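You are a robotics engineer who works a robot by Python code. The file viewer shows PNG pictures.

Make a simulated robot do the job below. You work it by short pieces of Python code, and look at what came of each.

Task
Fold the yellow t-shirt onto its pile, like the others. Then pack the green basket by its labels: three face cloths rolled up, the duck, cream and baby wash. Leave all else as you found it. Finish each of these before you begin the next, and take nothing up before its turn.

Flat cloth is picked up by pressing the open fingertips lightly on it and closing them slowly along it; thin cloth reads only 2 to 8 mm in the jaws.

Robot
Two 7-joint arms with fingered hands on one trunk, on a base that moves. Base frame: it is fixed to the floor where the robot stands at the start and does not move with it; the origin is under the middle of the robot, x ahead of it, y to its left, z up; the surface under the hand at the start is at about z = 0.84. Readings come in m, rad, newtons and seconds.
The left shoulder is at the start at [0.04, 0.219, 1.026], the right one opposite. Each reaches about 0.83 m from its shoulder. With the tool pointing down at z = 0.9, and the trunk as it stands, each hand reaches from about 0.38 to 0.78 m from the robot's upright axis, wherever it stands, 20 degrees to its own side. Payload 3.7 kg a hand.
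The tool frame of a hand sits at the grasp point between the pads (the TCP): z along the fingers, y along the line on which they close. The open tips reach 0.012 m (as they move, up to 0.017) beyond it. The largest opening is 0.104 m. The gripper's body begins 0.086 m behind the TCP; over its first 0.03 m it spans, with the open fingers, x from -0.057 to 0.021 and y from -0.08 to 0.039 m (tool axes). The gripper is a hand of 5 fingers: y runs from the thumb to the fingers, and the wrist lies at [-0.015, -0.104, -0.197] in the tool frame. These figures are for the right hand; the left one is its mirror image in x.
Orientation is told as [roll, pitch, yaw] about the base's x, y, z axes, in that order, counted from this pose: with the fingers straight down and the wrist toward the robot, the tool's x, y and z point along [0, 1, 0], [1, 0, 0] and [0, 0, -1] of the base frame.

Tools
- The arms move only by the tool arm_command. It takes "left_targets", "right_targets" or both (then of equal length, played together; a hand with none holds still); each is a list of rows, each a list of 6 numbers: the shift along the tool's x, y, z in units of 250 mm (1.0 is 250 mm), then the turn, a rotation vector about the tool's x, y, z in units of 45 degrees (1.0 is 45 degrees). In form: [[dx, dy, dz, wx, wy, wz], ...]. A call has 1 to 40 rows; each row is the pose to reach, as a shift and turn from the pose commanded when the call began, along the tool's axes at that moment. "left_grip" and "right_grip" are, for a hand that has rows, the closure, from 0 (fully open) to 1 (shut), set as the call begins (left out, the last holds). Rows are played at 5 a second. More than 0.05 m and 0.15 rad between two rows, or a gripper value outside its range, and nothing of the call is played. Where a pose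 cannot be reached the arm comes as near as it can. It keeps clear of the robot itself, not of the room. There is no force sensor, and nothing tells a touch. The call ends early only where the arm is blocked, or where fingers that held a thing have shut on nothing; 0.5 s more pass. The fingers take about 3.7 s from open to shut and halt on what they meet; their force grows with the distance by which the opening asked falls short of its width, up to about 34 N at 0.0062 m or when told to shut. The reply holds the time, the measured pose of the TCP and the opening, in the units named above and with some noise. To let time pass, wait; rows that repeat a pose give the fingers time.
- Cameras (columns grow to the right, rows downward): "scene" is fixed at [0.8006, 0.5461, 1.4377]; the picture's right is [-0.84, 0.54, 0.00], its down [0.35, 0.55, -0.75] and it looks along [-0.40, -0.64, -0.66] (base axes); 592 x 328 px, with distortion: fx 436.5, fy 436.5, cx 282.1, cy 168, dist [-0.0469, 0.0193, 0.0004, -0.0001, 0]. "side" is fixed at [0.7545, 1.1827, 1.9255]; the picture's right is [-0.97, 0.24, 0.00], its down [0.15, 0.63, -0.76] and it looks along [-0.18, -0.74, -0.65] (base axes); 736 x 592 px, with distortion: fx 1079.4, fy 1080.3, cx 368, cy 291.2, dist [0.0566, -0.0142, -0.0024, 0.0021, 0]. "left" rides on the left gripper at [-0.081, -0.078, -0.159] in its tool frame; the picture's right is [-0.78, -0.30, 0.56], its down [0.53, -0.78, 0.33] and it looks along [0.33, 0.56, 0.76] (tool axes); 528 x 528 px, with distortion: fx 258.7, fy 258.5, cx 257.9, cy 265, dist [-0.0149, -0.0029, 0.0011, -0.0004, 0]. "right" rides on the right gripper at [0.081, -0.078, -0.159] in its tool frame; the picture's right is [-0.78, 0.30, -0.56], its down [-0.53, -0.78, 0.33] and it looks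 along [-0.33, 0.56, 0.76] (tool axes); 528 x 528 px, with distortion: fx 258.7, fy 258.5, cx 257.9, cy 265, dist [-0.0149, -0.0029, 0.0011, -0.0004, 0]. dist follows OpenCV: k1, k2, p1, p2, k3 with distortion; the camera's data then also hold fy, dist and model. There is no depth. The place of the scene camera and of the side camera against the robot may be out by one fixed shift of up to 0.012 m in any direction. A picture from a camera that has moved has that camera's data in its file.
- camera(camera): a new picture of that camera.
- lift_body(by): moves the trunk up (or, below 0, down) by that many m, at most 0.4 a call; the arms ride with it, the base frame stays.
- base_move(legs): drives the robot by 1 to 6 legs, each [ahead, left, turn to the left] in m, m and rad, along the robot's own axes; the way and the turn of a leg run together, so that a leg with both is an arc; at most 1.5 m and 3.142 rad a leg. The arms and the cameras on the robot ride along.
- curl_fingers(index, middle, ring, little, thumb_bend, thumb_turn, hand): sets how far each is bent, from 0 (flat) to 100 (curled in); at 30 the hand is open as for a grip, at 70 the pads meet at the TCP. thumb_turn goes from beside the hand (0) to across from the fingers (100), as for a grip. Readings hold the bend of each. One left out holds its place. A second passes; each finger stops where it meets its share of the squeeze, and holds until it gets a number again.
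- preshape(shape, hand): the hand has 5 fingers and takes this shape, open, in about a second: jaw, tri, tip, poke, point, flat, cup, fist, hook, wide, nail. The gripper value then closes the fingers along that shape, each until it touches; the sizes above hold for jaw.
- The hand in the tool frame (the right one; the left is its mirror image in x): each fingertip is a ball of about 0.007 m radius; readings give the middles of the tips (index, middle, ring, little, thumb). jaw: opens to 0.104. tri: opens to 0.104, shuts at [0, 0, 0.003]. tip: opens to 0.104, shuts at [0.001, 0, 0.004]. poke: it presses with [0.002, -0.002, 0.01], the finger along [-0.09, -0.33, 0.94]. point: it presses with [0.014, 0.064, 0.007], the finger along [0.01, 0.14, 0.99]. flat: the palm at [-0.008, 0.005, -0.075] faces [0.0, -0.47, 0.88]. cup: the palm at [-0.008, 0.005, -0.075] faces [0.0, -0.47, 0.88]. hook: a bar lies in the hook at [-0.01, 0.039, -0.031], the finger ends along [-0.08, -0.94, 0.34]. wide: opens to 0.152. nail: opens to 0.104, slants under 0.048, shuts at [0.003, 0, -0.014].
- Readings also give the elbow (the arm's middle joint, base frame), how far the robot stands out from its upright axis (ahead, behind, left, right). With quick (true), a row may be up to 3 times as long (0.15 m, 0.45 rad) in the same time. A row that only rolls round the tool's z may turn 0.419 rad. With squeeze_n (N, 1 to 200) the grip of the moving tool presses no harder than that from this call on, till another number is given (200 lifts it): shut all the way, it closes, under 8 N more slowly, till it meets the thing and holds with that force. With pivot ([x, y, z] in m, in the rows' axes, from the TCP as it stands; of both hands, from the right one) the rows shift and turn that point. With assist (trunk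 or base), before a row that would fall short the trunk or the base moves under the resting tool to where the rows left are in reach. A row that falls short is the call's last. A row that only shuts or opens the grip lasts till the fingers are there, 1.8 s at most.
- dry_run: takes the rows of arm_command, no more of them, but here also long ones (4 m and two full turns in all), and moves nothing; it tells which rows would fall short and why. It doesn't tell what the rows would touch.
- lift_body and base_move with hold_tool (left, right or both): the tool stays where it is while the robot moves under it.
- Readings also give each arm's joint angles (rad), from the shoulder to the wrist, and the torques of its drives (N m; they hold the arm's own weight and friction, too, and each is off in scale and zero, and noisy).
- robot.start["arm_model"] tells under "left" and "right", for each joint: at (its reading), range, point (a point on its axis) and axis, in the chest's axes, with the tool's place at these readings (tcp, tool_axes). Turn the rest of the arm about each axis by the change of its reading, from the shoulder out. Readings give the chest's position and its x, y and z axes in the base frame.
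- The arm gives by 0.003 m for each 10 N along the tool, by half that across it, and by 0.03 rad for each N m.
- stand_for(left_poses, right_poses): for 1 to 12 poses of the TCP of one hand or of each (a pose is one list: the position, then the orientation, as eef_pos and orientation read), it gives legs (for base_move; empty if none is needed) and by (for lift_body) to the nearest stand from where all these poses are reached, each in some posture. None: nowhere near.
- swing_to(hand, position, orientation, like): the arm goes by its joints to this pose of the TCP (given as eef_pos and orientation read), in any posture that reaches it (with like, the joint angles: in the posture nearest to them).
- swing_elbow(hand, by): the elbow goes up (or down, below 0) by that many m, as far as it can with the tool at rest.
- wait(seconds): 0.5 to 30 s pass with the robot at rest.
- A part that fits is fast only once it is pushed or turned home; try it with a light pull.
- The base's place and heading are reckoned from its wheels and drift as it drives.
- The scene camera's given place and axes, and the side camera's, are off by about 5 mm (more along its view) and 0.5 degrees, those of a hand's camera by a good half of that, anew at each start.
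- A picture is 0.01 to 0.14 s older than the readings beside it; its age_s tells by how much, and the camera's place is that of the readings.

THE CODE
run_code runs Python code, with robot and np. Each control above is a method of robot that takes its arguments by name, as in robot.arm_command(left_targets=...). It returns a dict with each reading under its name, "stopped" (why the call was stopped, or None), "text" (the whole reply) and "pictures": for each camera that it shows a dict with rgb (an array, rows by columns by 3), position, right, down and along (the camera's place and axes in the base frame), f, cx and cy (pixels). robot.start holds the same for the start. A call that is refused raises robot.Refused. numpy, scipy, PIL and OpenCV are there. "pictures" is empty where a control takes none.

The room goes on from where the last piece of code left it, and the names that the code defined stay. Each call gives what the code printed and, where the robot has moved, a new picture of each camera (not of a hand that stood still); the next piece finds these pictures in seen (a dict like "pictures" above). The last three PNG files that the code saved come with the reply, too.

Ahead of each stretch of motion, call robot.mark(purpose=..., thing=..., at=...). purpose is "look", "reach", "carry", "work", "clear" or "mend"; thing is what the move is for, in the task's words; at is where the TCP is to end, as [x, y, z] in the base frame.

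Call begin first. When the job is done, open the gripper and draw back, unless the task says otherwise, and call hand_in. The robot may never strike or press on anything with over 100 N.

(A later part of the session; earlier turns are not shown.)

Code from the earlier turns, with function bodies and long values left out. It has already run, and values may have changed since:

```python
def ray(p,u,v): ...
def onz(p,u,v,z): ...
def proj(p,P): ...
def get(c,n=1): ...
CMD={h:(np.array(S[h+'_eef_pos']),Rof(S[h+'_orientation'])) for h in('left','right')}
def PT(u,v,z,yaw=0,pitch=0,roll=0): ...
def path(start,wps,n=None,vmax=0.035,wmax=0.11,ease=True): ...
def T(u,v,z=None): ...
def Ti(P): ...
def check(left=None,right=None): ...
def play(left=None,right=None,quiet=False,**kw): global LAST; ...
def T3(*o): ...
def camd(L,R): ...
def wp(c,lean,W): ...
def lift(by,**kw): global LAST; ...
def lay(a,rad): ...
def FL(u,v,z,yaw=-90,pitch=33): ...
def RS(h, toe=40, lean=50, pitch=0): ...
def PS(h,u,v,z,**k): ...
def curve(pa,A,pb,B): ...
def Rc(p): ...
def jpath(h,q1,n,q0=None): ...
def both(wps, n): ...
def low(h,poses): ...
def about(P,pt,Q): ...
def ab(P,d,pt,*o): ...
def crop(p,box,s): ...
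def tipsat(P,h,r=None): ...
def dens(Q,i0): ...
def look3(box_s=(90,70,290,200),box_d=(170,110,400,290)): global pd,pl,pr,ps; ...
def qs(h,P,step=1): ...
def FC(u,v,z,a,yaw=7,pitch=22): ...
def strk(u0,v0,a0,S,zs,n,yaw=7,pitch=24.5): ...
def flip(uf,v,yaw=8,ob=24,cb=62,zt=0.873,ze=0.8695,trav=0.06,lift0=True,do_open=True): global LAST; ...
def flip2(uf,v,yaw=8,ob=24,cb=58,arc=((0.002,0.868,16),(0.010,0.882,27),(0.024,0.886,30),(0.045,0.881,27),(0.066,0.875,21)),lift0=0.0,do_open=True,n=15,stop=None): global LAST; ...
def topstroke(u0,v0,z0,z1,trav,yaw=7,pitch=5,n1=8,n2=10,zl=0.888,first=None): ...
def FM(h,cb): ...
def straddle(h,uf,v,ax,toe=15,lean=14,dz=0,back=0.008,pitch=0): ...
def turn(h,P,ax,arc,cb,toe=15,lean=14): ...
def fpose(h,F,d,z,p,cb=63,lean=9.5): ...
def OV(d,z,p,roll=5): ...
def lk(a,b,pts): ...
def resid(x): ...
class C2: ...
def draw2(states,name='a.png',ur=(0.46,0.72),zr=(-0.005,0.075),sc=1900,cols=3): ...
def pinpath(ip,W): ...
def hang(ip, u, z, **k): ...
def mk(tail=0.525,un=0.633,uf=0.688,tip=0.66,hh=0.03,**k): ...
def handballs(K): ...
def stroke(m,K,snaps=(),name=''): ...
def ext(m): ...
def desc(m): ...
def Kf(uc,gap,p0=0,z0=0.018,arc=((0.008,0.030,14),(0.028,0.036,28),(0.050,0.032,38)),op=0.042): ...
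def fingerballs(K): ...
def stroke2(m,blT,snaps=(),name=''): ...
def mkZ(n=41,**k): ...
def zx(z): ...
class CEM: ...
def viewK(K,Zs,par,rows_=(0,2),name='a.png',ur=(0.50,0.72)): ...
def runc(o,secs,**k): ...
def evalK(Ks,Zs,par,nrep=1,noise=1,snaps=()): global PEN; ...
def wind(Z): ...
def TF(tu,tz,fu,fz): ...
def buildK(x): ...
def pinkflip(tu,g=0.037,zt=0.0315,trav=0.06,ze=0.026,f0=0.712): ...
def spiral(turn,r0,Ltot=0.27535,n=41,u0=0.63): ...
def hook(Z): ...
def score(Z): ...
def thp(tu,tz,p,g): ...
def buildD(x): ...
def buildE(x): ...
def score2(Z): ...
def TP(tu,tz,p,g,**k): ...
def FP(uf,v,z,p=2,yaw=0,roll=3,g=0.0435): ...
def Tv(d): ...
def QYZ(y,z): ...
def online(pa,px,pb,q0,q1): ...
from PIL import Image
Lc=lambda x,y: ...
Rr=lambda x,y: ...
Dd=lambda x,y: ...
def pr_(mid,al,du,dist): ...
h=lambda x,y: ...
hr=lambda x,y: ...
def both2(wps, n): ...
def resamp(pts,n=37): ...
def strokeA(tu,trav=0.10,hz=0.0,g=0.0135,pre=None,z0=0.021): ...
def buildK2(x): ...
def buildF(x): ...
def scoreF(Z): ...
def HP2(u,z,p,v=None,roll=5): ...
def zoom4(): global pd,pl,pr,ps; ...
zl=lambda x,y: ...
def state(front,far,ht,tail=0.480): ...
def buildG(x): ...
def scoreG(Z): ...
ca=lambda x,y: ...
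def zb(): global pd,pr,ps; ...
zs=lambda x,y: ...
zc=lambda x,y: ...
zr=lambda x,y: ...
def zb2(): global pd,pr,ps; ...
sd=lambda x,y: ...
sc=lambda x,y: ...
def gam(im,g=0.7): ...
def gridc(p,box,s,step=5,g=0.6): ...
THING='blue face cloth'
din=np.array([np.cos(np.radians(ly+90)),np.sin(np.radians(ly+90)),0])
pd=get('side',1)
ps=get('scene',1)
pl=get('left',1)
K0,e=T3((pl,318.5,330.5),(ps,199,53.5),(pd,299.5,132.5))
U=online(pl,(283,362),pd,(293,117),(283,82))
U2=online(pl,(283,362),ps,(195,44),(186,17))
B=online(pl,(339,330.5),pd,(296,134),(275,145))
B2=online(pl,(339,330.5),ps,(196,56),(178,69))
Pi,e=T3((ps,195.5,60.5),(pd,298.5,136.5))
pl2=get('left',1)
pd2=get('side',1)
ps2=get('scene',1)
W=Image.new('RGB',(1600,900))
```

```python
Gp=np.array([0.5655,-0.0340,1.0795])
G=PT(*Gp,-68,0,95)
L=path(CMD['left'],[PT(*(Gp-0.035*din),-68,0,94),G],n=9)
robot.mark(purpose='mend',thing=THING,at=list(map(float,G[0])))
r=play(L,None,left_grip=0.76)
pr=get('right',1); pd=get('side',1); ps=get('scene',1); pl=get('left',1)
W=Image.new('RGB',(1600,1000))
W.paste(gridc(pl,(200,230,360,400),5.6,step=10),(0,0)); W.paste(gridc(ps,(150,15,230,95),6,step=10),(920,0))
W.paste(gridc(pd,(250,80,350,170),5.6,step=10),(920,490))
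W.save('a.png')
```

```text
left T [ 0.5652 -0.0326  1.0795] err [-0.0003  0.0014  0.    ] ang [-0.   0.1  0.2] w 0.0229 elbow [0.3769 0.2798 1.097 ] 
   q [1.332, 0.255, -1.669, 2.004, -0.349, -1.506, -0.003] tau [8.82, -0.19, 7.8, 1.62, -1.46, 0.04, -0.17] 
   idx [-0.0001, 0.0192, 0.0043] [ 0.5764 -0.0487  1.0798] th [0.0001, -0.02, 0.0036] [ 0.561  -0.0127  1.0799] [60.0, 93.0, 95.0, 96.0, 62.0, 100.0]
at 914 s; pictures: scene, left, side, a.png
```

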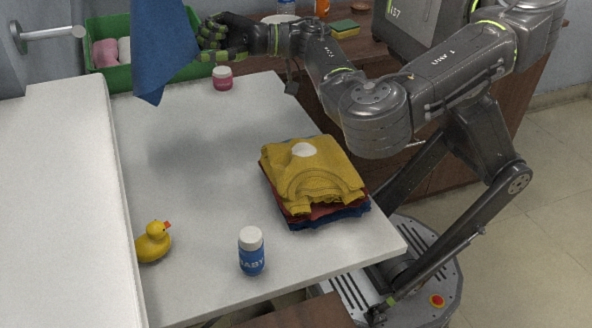

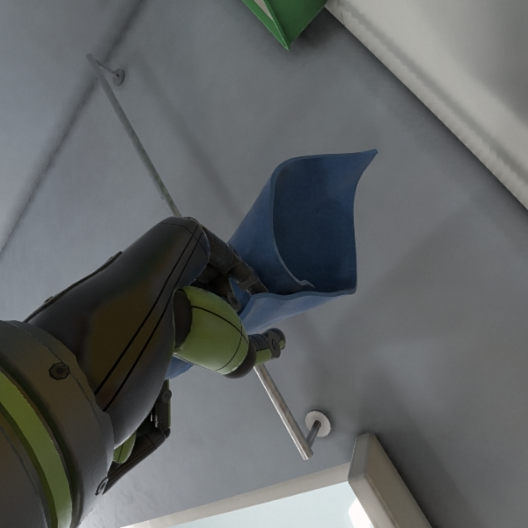

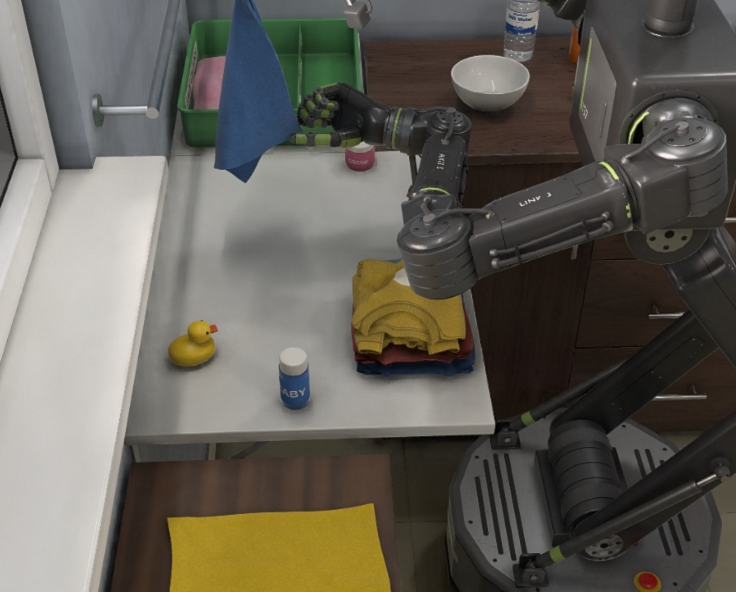

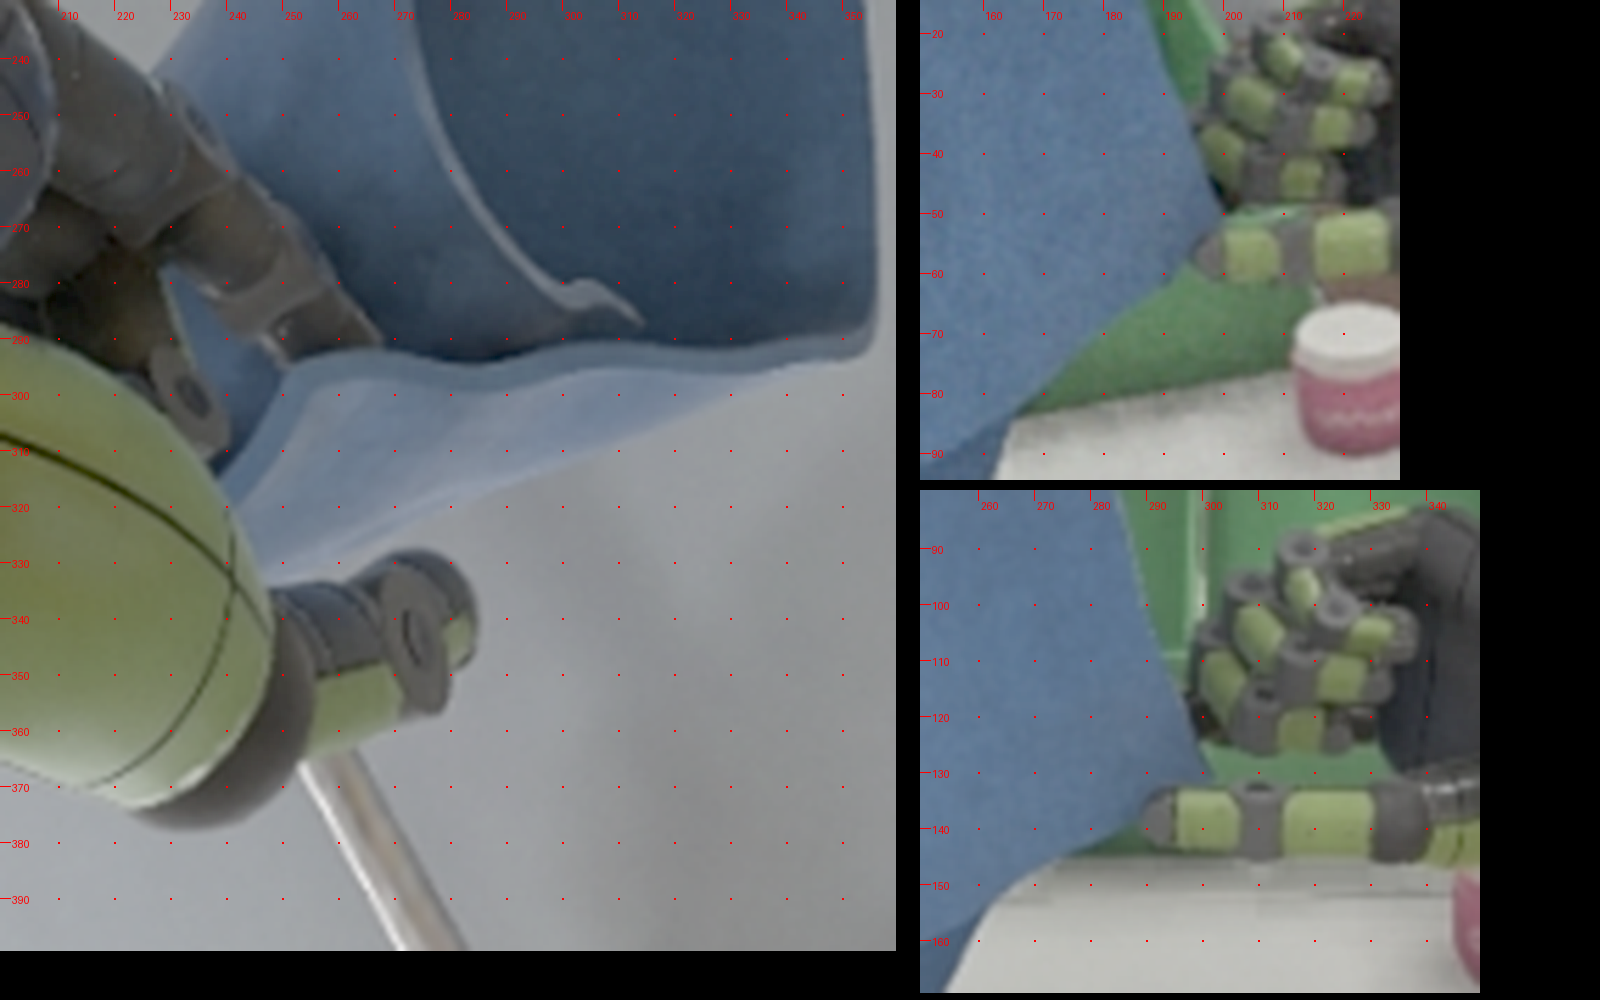

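```python
G2=PT(*(Gp+np.array([0.003,-0.001,0.001])),-68,0,95)
r=play([G2]*6,None,left_grip=1,squeeze_n=200)
pd=get('side',1); ps=get('scene',1); pl=get('left',1)
W=Image.new('RGB',(1600,1000))
W.paste(gridc(pl,(200,230,360,400),5.6,step=10),(0,0)); W.paste(gridc(ps,(150,15,230,95),6,step=10),(920,0))
W.paste(gridc(pd,(250,80,350,170),5.6,step=10),(920,490))
W.save('a.png')
print(np.linalg.norm(np.array(r['left_eef_pos'])-r['right_eef_pos']))
```

```text
left T [ 0.5677 -0.034   1.0803] err [-0.0008  0.001  -0.0002] ang [-0.   0.1  0.1] w 0.0 elbow [0.3771 0.2787 1.0978] 
   q [1.335, 0.251, -1.663, 1.993, -0.346, -1.497, -0.003] tau [8.63, -0.4, 7.67, 1.91, -1.44, -0.01, -0.24] 
   idx [-0.0005, 0.0071, 0.0049] [ 0.575  -0.0388  1.0802] th [0.0007, -0.0079, 0.0041] [ 0.5685 -0.0252  1.0814] [65.0, 95.0, 97.0, 98.0, 70.0, 100.0]
0.21751333292467384
at 915 s; pictures: scene, left, side, a.png
```

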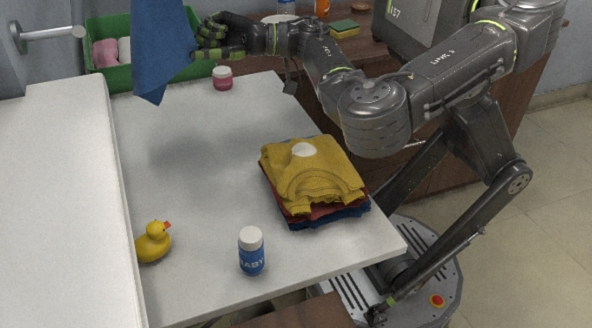

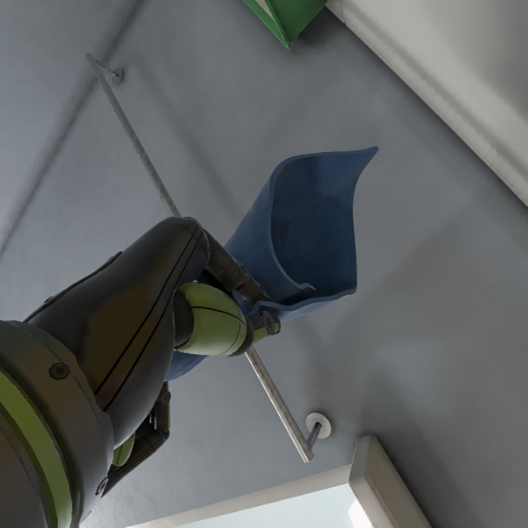

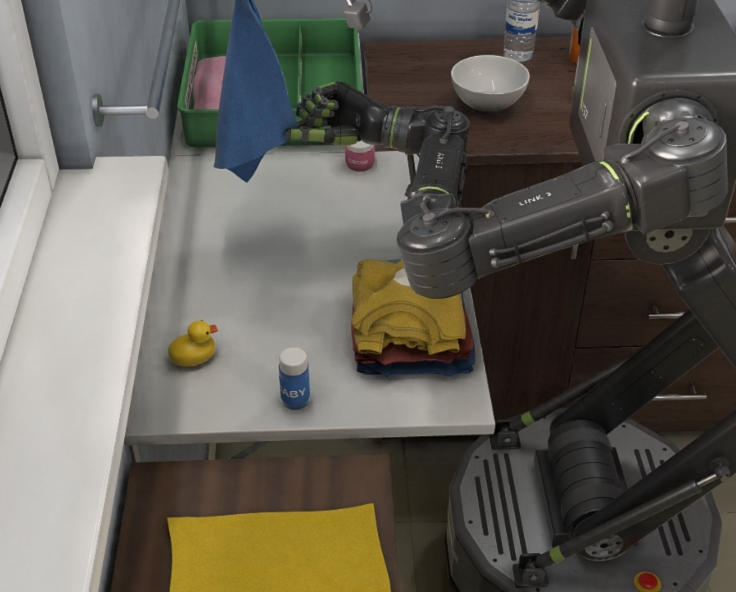

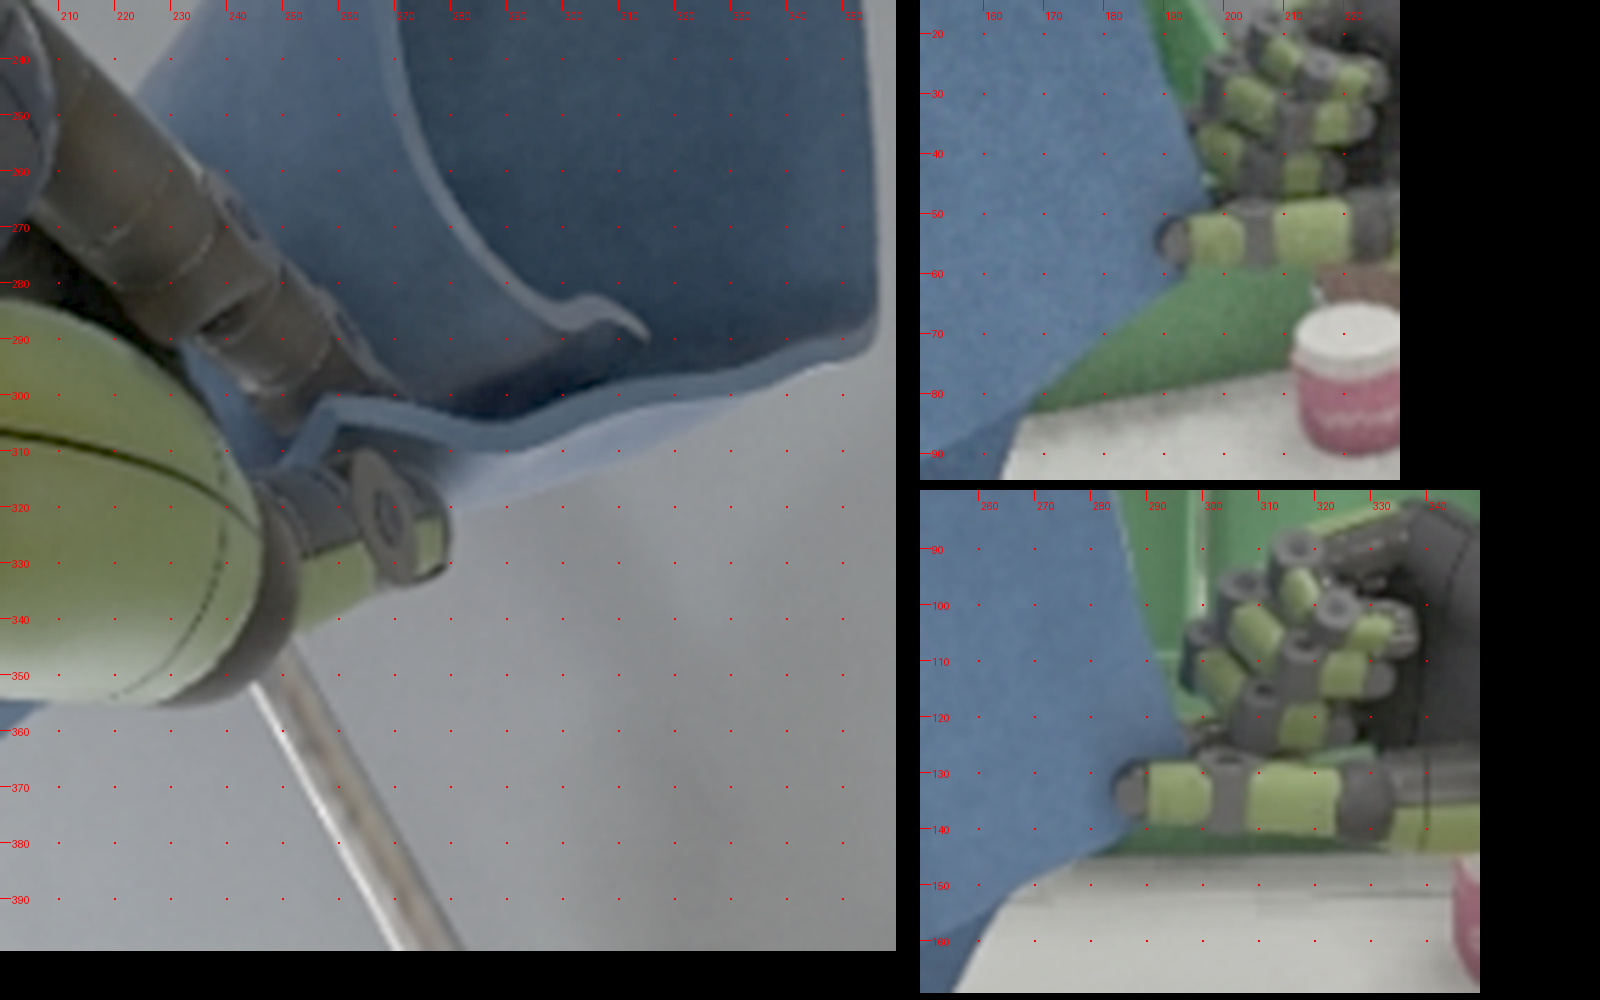

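```python
VC=-0.113
Lw=[];Rw=[]
for mid,al,du,dist,ly,lr,ry,rr in [((0.567,-0.073,1.187),-55,-0.15,0.205,-80,76,12,-32),((0.517,-0.10,1.168),-27,-0.06,0.205,-96,53,0,-6),((0.457,VC,1.128),0,0,0.205,-112,31,-10,18)]:
    a,b=pr_(mid,al,du,dist); Lw.append(PT(*a,ly,0,lr)); Rw.append(PT(*b,ry,0,rr))
n=20
L=path(CMD['left'],Lw,n=n); R=path(CMD['right'],Rw,n=n)
dd=np.array([np.linalg.norm(a[0]-b[0]) for a,b in zip(L,R)])
ok=check(L,R); print(camd(L,R),dd.round(3))
print(np.round([np.linalg.norm((a[0]+a[1]@[0.04,0.03,-0.05])-(b[0]+b[1]@[0.081,-0.078,-0.159])) for a,b in zip(L,R)],2))
if ok and dd.max()<0.2175 and camd(L,R).min()>0.1:
    robot.mark(purpose='mend',thing=THING,at=list(map(float,L[-1][0])))
    r=play(L,R,squeeze_n=200)
    look3((150,0,350,180),(220,0,440,280))
```

```text
left elbow lowest [0.3773 0.2894 1.1026] last [0.3409 0.3883 1.2121] v range 0.2894 0.3983 wrist last [0.414  0.1196 1.3047] maxerr 0.0000 q [ 1.7   0.63 -1.27  1.95  1.8  -1.06 -0.76]
right elbow lowest [ 0.2277 -0.5007  1.1672] last [ 0.2277 -0.5007  1.1672] v range -0.5007 -0.222 wrist last [ 0.341  -0.2713  1.3109] maxerr 0.0000 q [ 1.45  1.13 -0.87  2.24  1.36 -1.6   1.31]
every row is in reach
[0.35 0.34 0.33 0.33 0.32 0.32 0.31 0.31 0.3  0.3  0.3  0.29 0.29 0.29
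 0.29 0.29 0.3  0.3  0.3  0.31] [0.214 0.211 0.209 0.207 0.206 0.205 0.205 0.205 0.205 0.205 0.206 0.206
 0.205 0.204 0.203 0.203 0.203 0.203 0.204 0.205]
[0.25 0.24 0.24 0.23 0.22 0.22 0.21 0.21 0.21 0.2  0.2  0.2  0.19 0.19
 0.19 0.19 0.19 0.19 0.19 0.19]
left T [ 0.4564 -0.0094  1.1281] err [-0.0006  0.0011  0.0001] ang [0.2 0.  0.2] w 0.0 elbow [0.3398 0.3896 1.2108] 
   q [1.688, 0.625, -1.255, 1.957, 1.787, -1.072, -0.752] tau [7.85, 0.65, 7.7, -1.02, 0.04, 0.81, -0.19] 
   idx [-0.0001, 0.0102, 0.005] [ 0.4549 -0.0198  1.1237] th [0.0007, -0.0052, 0.0024] [ 0.46   -0.0053  1.1264] [64.0, 100.0, 100.0, 100.0, 70.0, 100.0]
right T [ 0.457  -0.2142  1.128 ] err [-0.      0.0013  0.    ] ang [ 0.2  0.1 -0.1] w 0.0 elbow [ 0.2042 -0.5078  1.2078] 
   q [1.794, 1.197, -1.269, 2.241, 1.424, -1.447, 1.349] tau [8.84, -1.63, 5.36, -2.59, -0.55, 0.53, 0.03] 
   idx [0.0009, 0.007, 0.005] [ 0.4643 -0.2131  1.1235] th [0.001, -0.0042, 0.0025] [ 0.4531 -0.2118  1.1259] [66.0, 100.0, 100.0, 100.0, 71.0, 100.0]
at 922 s; pictures: scene, right, left, side, h.png, s.png
```

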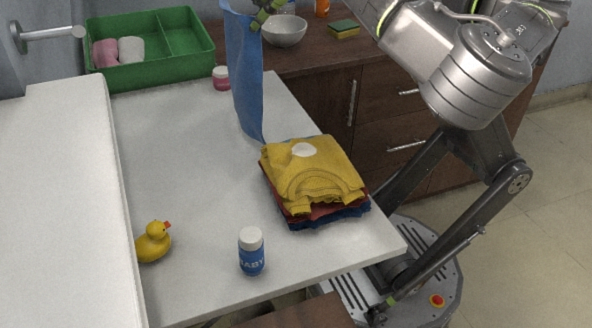

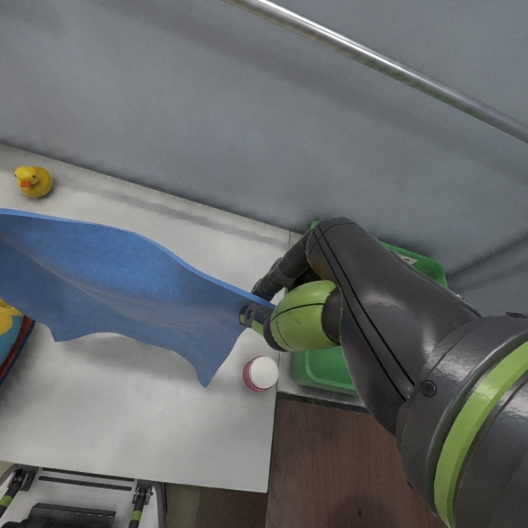

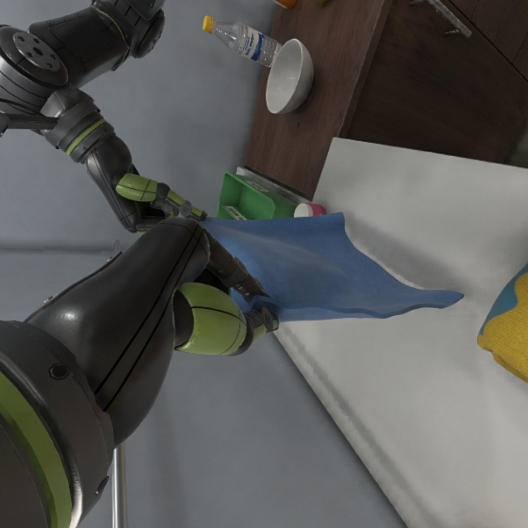

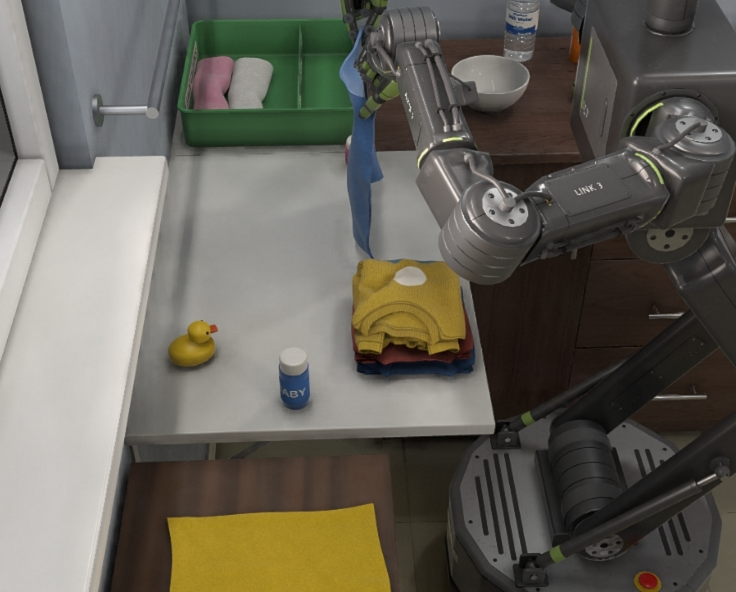

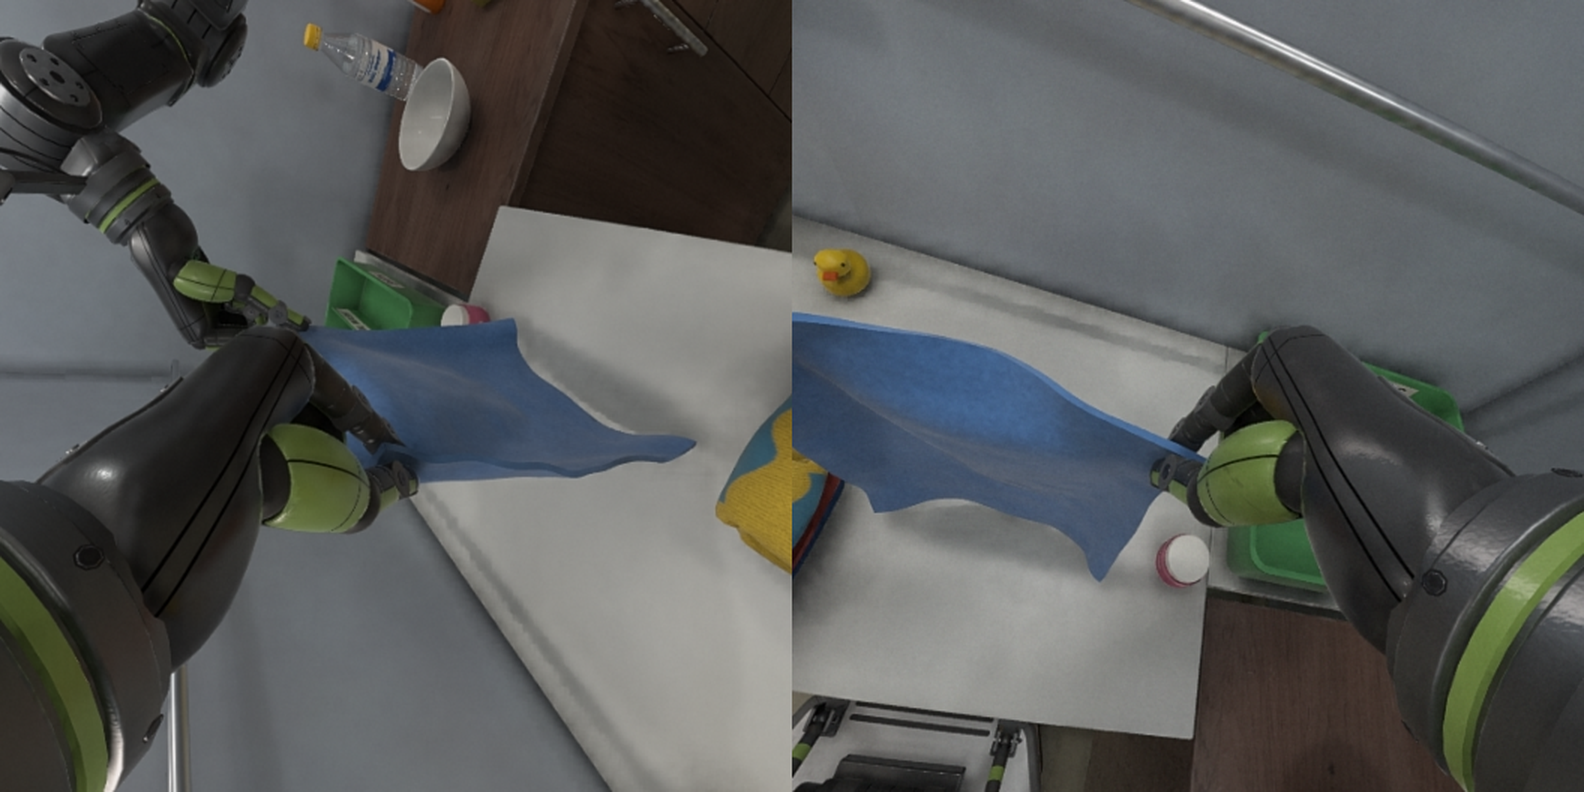

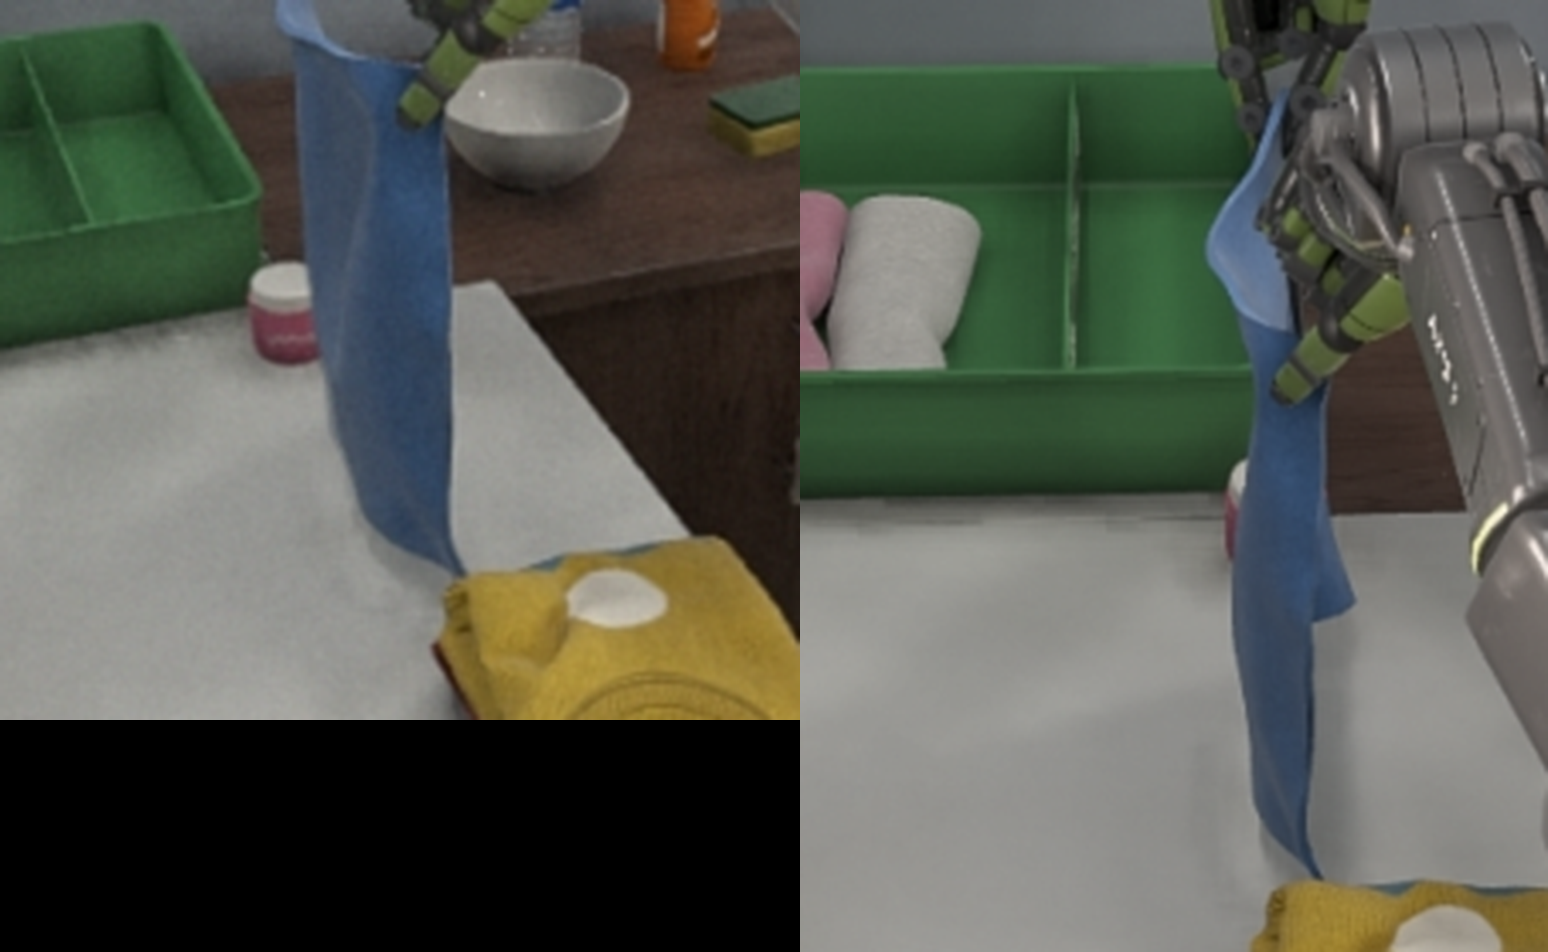

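```python
print(T3((pl,463,295),(pr,56,341.5),(pd,371.5,258)))
print(T3((pl,343,213),(pr,206,387),(pd,383,176.5)))
for px in [(372,259),(400,282),(425,289)]:
    print([online(pl,px,pr,*q) for q in [((75,339),(110,332)),((110,332),(150,345)),((150,345),(185,357))]])
```

```text
(array([0.4477, 0.0051, 0.8689]), [0.0027, 0.0016, 0.0041])
(array([ 0.4231, -0.2173,  0.8689]), [0.001, 0.0014, 0.0003])
[array([ 0.4234, -0.0388,  0.9942]), array([ 0.4679, -0.1283,  0.8634]), array([ 0.4676, -0.1278,  0.8641])]
[array([ 0.4625, -0.0523,  0.8982]), array([ 0.4735, -0.0684,  0.8674]), array([ 0.4748, -0.0703,  0.8638])]
[array([ 0.4613, -0.0323,  0.8731]), array([ 0.4868, -0.0654,  0.796 ]), array([ 0.488 , -0.067 ,  0.7922])]
at 922 s; pictures: none, as the robot has not moved
```

```python
robot.mark(purpose='work',thing=THING,at=list(map(float,T(0.66,VC,0.915))))
W1=[(0.464,1.109,0.105,-112,31,10,18,0,-0.002),(0.497,1.089,0.106,-113,32,9,18,0,-0.003),(0.542,1.051,0.107,-114,33,8,18,2,-0.004),(0.592,0.998,0.107,-117,35,8,18,5,-0.004),(0.627,0.956,0.107,-119,36,8,18,9,-0.005),(0.66,0.915,0.107,-122,38,8,18,14,-0.005)]
L,R=both2(W1,20)
if check(L,R):
    r=play(L,R,squeeze_n=200)
    look3((110,60,310,190),(190,110,420,290))
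```

```text
left elbow lowest [0.3686 0.2961 1.0829] last [0.3686 0.2961 1.0829] v range 0.2961 0.391 wrist last [0.6175 0.1407 1.0795] maxerr 0.0000 q [ 1.25  0.31 -1.24  0.99  1.92 -1.02 -1.95]
right elbow lowest [ 0.2778 -0.4596  1.1105] last [ 0.2778 -0.4596  1.1105] v range -0.512 -0.4596 wrist last [ 0.5052 -0.2799  1.0649] maxerr 0.0000 q [ 1.27  0.91 -1.49  1.64  0.66 -0.69  1.35]
every row is in reach
left T [ 0.6546 -0.0051  0.9145] err [-0.0004  0.0009 -0.0005] ang [0.3 0.1 0.2] w 0.0 elbow [0.3675 0.3011 1.081 ] 
   q [1.246, 0.321, -1.232, 1.019, 1.897, -1.025, -1.915] tau [11.5, 0.91, 6.6, 2.88, 0.89, 0.48, -0.2] 
   idx [-0.0001, 0.0102, 0.005] [ 0.6518 -0.0154  0.9105] th [0.0007, -0.0052, 0.0024] [ 0.6591 -0.0018  0.913 ] [64.0, 100.0, 100.0, 100.0, 70.0, 100.0]
right T [ 0.6606 -0.2189  0.9156] err [0.0006 0.0011 0.0006] ang [-0.  -0.1 -0.2] w 0.0 elbow [ 0.2742 -0.4592  1.1079] 
   q [1.243, 0.916, -1.45, 1.653, 0.646, -0.703, 1.342] tau [13.06, 2.32, 6.52, 0.88, -0.62, 0.74, 0.08] 
   idx [0.0009, 0.007, 0.005] [ 0.6687 -0.2176  0.913 ] th [0.001, -0.0042, 0.0025] [ 0.6573 -0.2166  0.9126] [66.0, 100.0, 100.0, 100.0, 71.0, 100.0]
at 927 s; pictures: scene, right, left, side, h.png, s.png
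```

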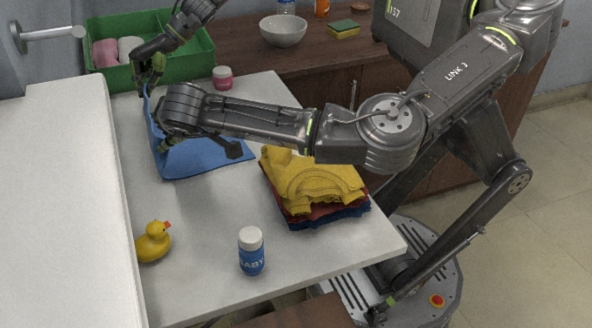

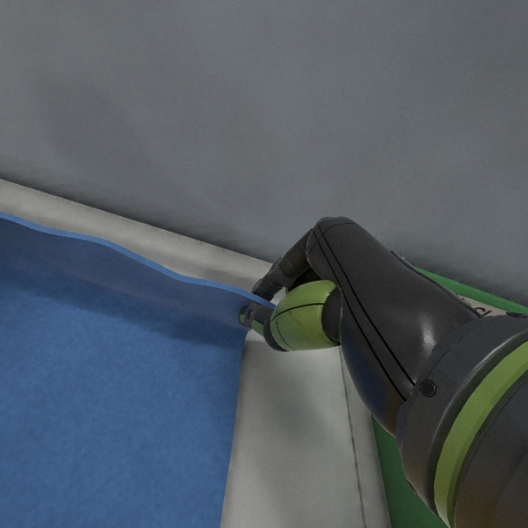

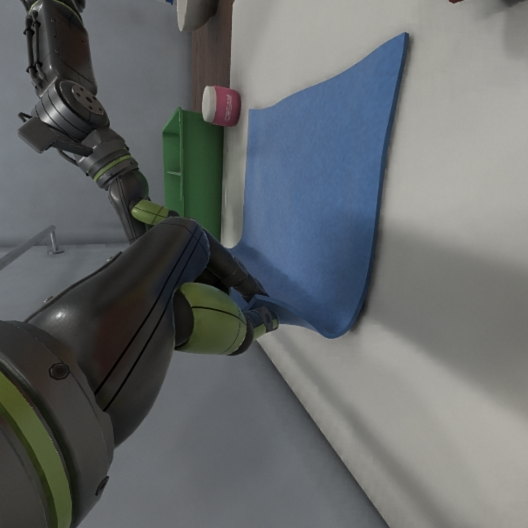

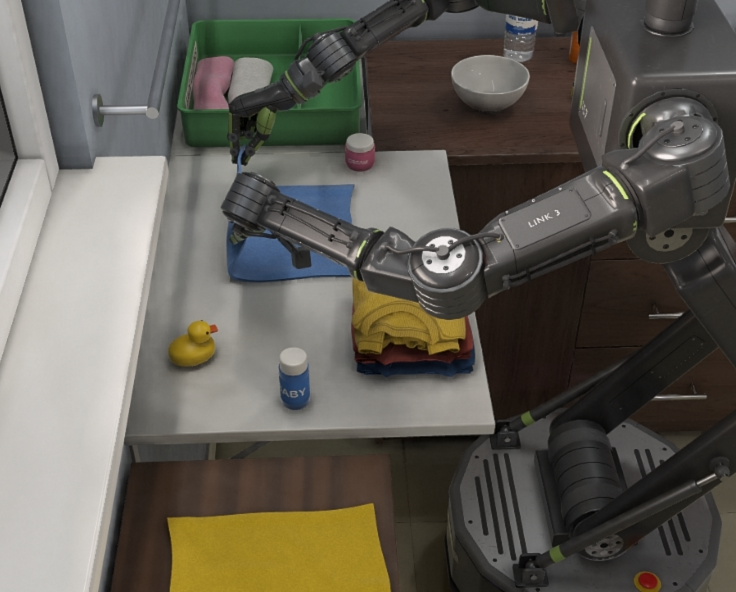

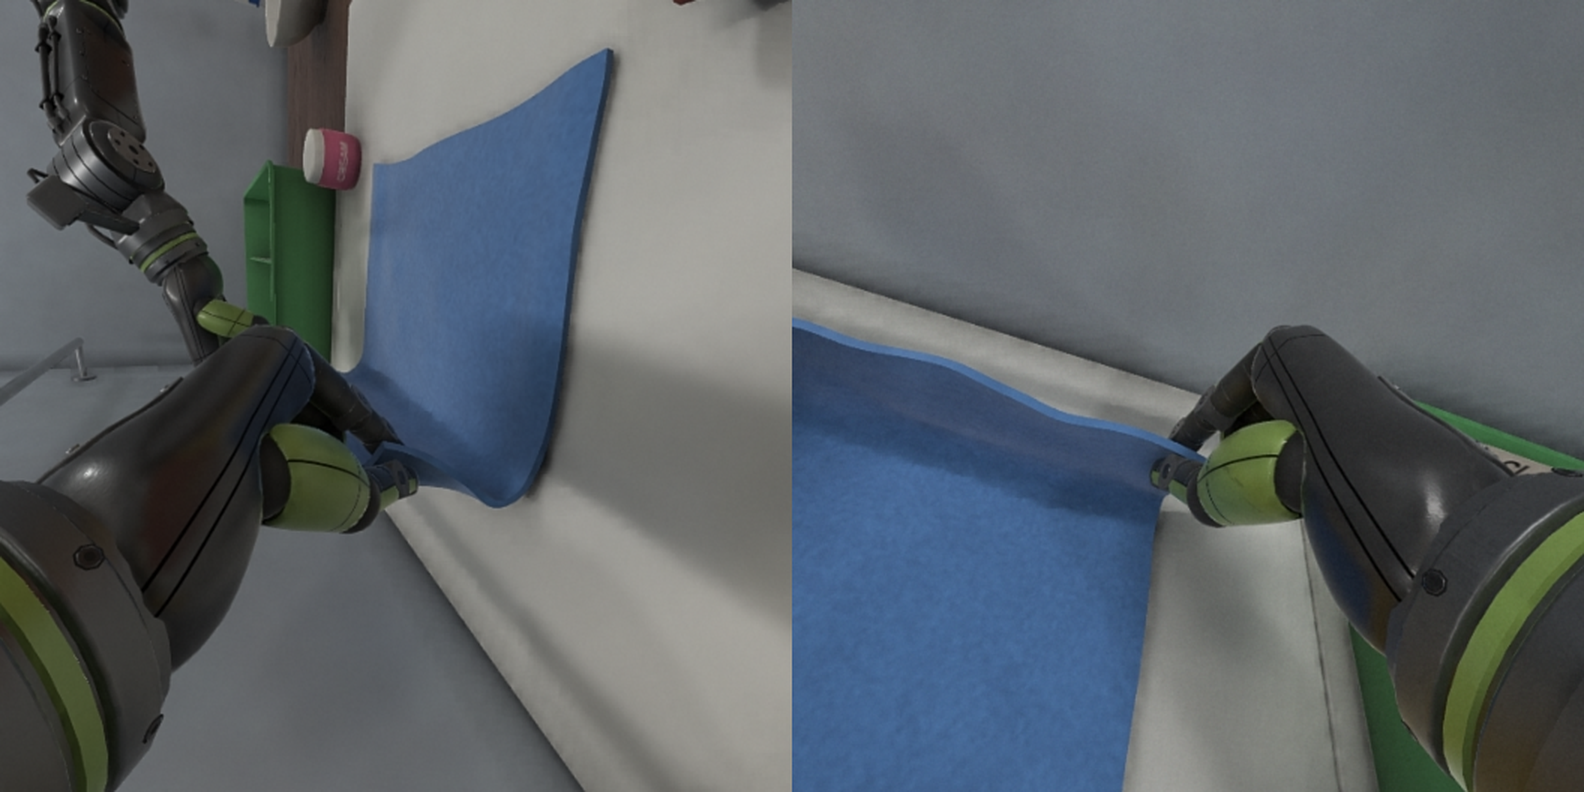

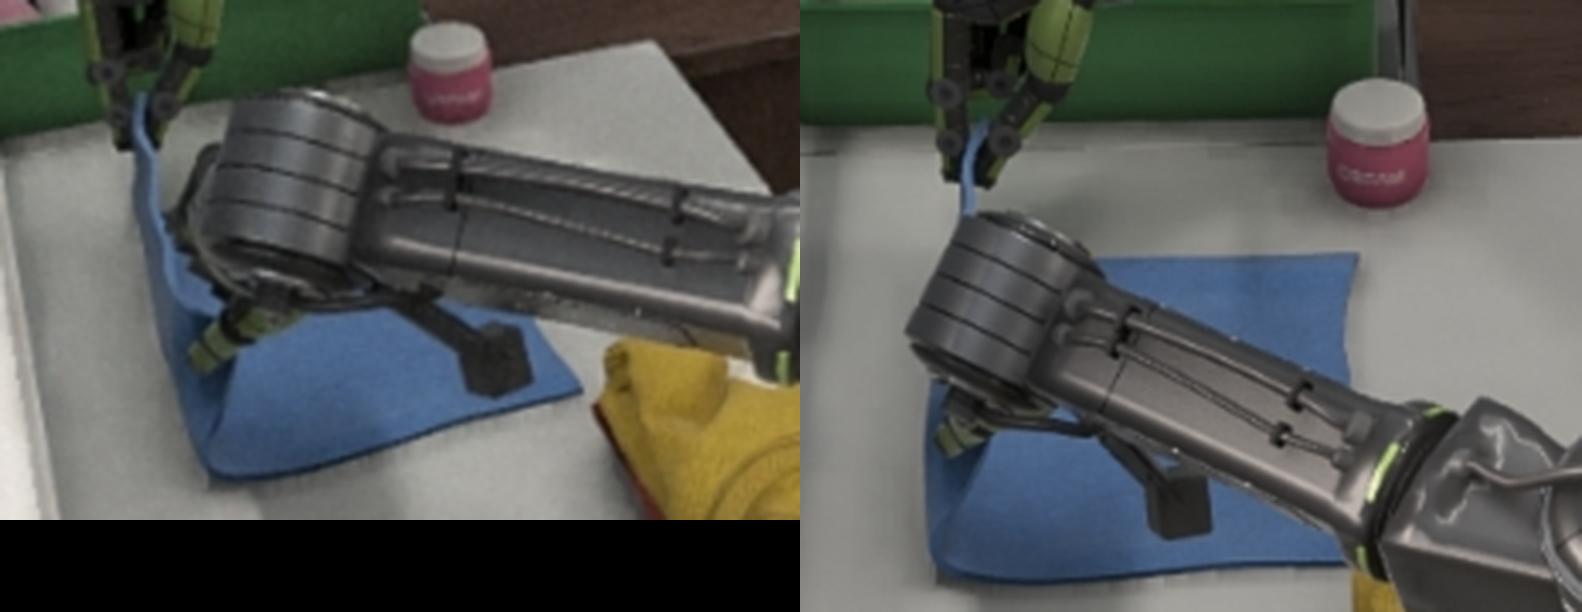

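```python
print(Ti(onz(ps,255.5,157.5,0.842)),Ti(onz(pl,407,33,0.842)),Ti(onz(pd,354,184.5,0.842)),Ti(onz(pl,249,110,0.842)))
robot.mark(purpose='work',thing=THING,at=list(map(float,T(0.642,VC,0.867))))
W2=[(0.648,0.903,0.1075,-125,39,8,18,20,-0.004),(0.637,0.886,0.108,-129,41,8,18,25,-0.002),(0.640,0.867,0.108,-134,43,8,18,31,0.002)]
L,R=both2(W2,11)
if check(L,R):
    r=play(L,R,squeeze_n=200)
    look3((110,60,310,190),(190,110,420,290))
    gam(crop(pl,(230,270,340,390),8)).save('a.png')
```

```text
[0.4734 0.0111 0.842 ] [0.4717 0.0072 0.842 ] [ 0.4721 -0.234   0.842 ] [ 0.4706 -0.2458  0.842 ]
left elbow lowest [0.3624 0.2816 1.0523] last [0.3624 0.2816 1.0523] v range 0.2816 0.3047 wrist last [0.6258 0.156  1.0214] maxerr 0.0000 q [ 1.15  0.26 -1.16  0.84  1.99 -1.15 -2.34]
right elbow lowest [ 0.231  -0.4651  1.036 ] last [ 0.231  -0.4651  1.036 ] v range -0.4721 -0.4625 wrist last [ 0.4481 -0.2809  0.9651] maxerr 0.0000 q [ 0.81  0.93 -1.23  1.72 -0.2  -0.58  1.81]
every row is in reach
left T [ 0.6409 -0.0036  0.867 ] err [-0.0011  0.0014  0.    ] ang [0.4 0.  0.2] w 0.0 elbow [0.3599 0.2876 1.0541] 
   q [1.148, 0.276, -1.178, 0.866, 1.995, -1.133, -2.321] tau [11.17, 0.81, 5.81, 3.51, 1.15, 0.26, -0.18] 
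   idx [-0.0001, 0.0102, 0.005] [ 0.6363 -0.0132  0.8632] th [0.0007, -0.0052, 0.0024] [ 0.6461 -0.0013  0.8657] [64.0, 100.0, 100.0, 100.0, 70.0, 100.0]
right T [ 0.6401 -0.2194  0.8666] err [ 0.0001  0.0016 -0.0004] ang [ 0.   0.1 -0.1] w 0.0 elbow [ 0.2267 -0.4625  1.0359] 
   q [0.794, 0.927, -1.206, 1.723, -0.195, -0.586, 1.803] tau [11.04, 4.94, 6.27, 2.28, -0.76, 0.34, 0.08] 
   idx [0.0009, 0.007, 0.005] [ 0.6486 -0.218   0.8665] th [0.0016, -0.0038, 0.0023] [ 0.638  -0.2167  0.8634] [65.0, 100.0, 100.0, 100.0, 71.0, 100.0]
at 930 s; pictures: scene, right, left, side, h.png, s.png, a.png
```

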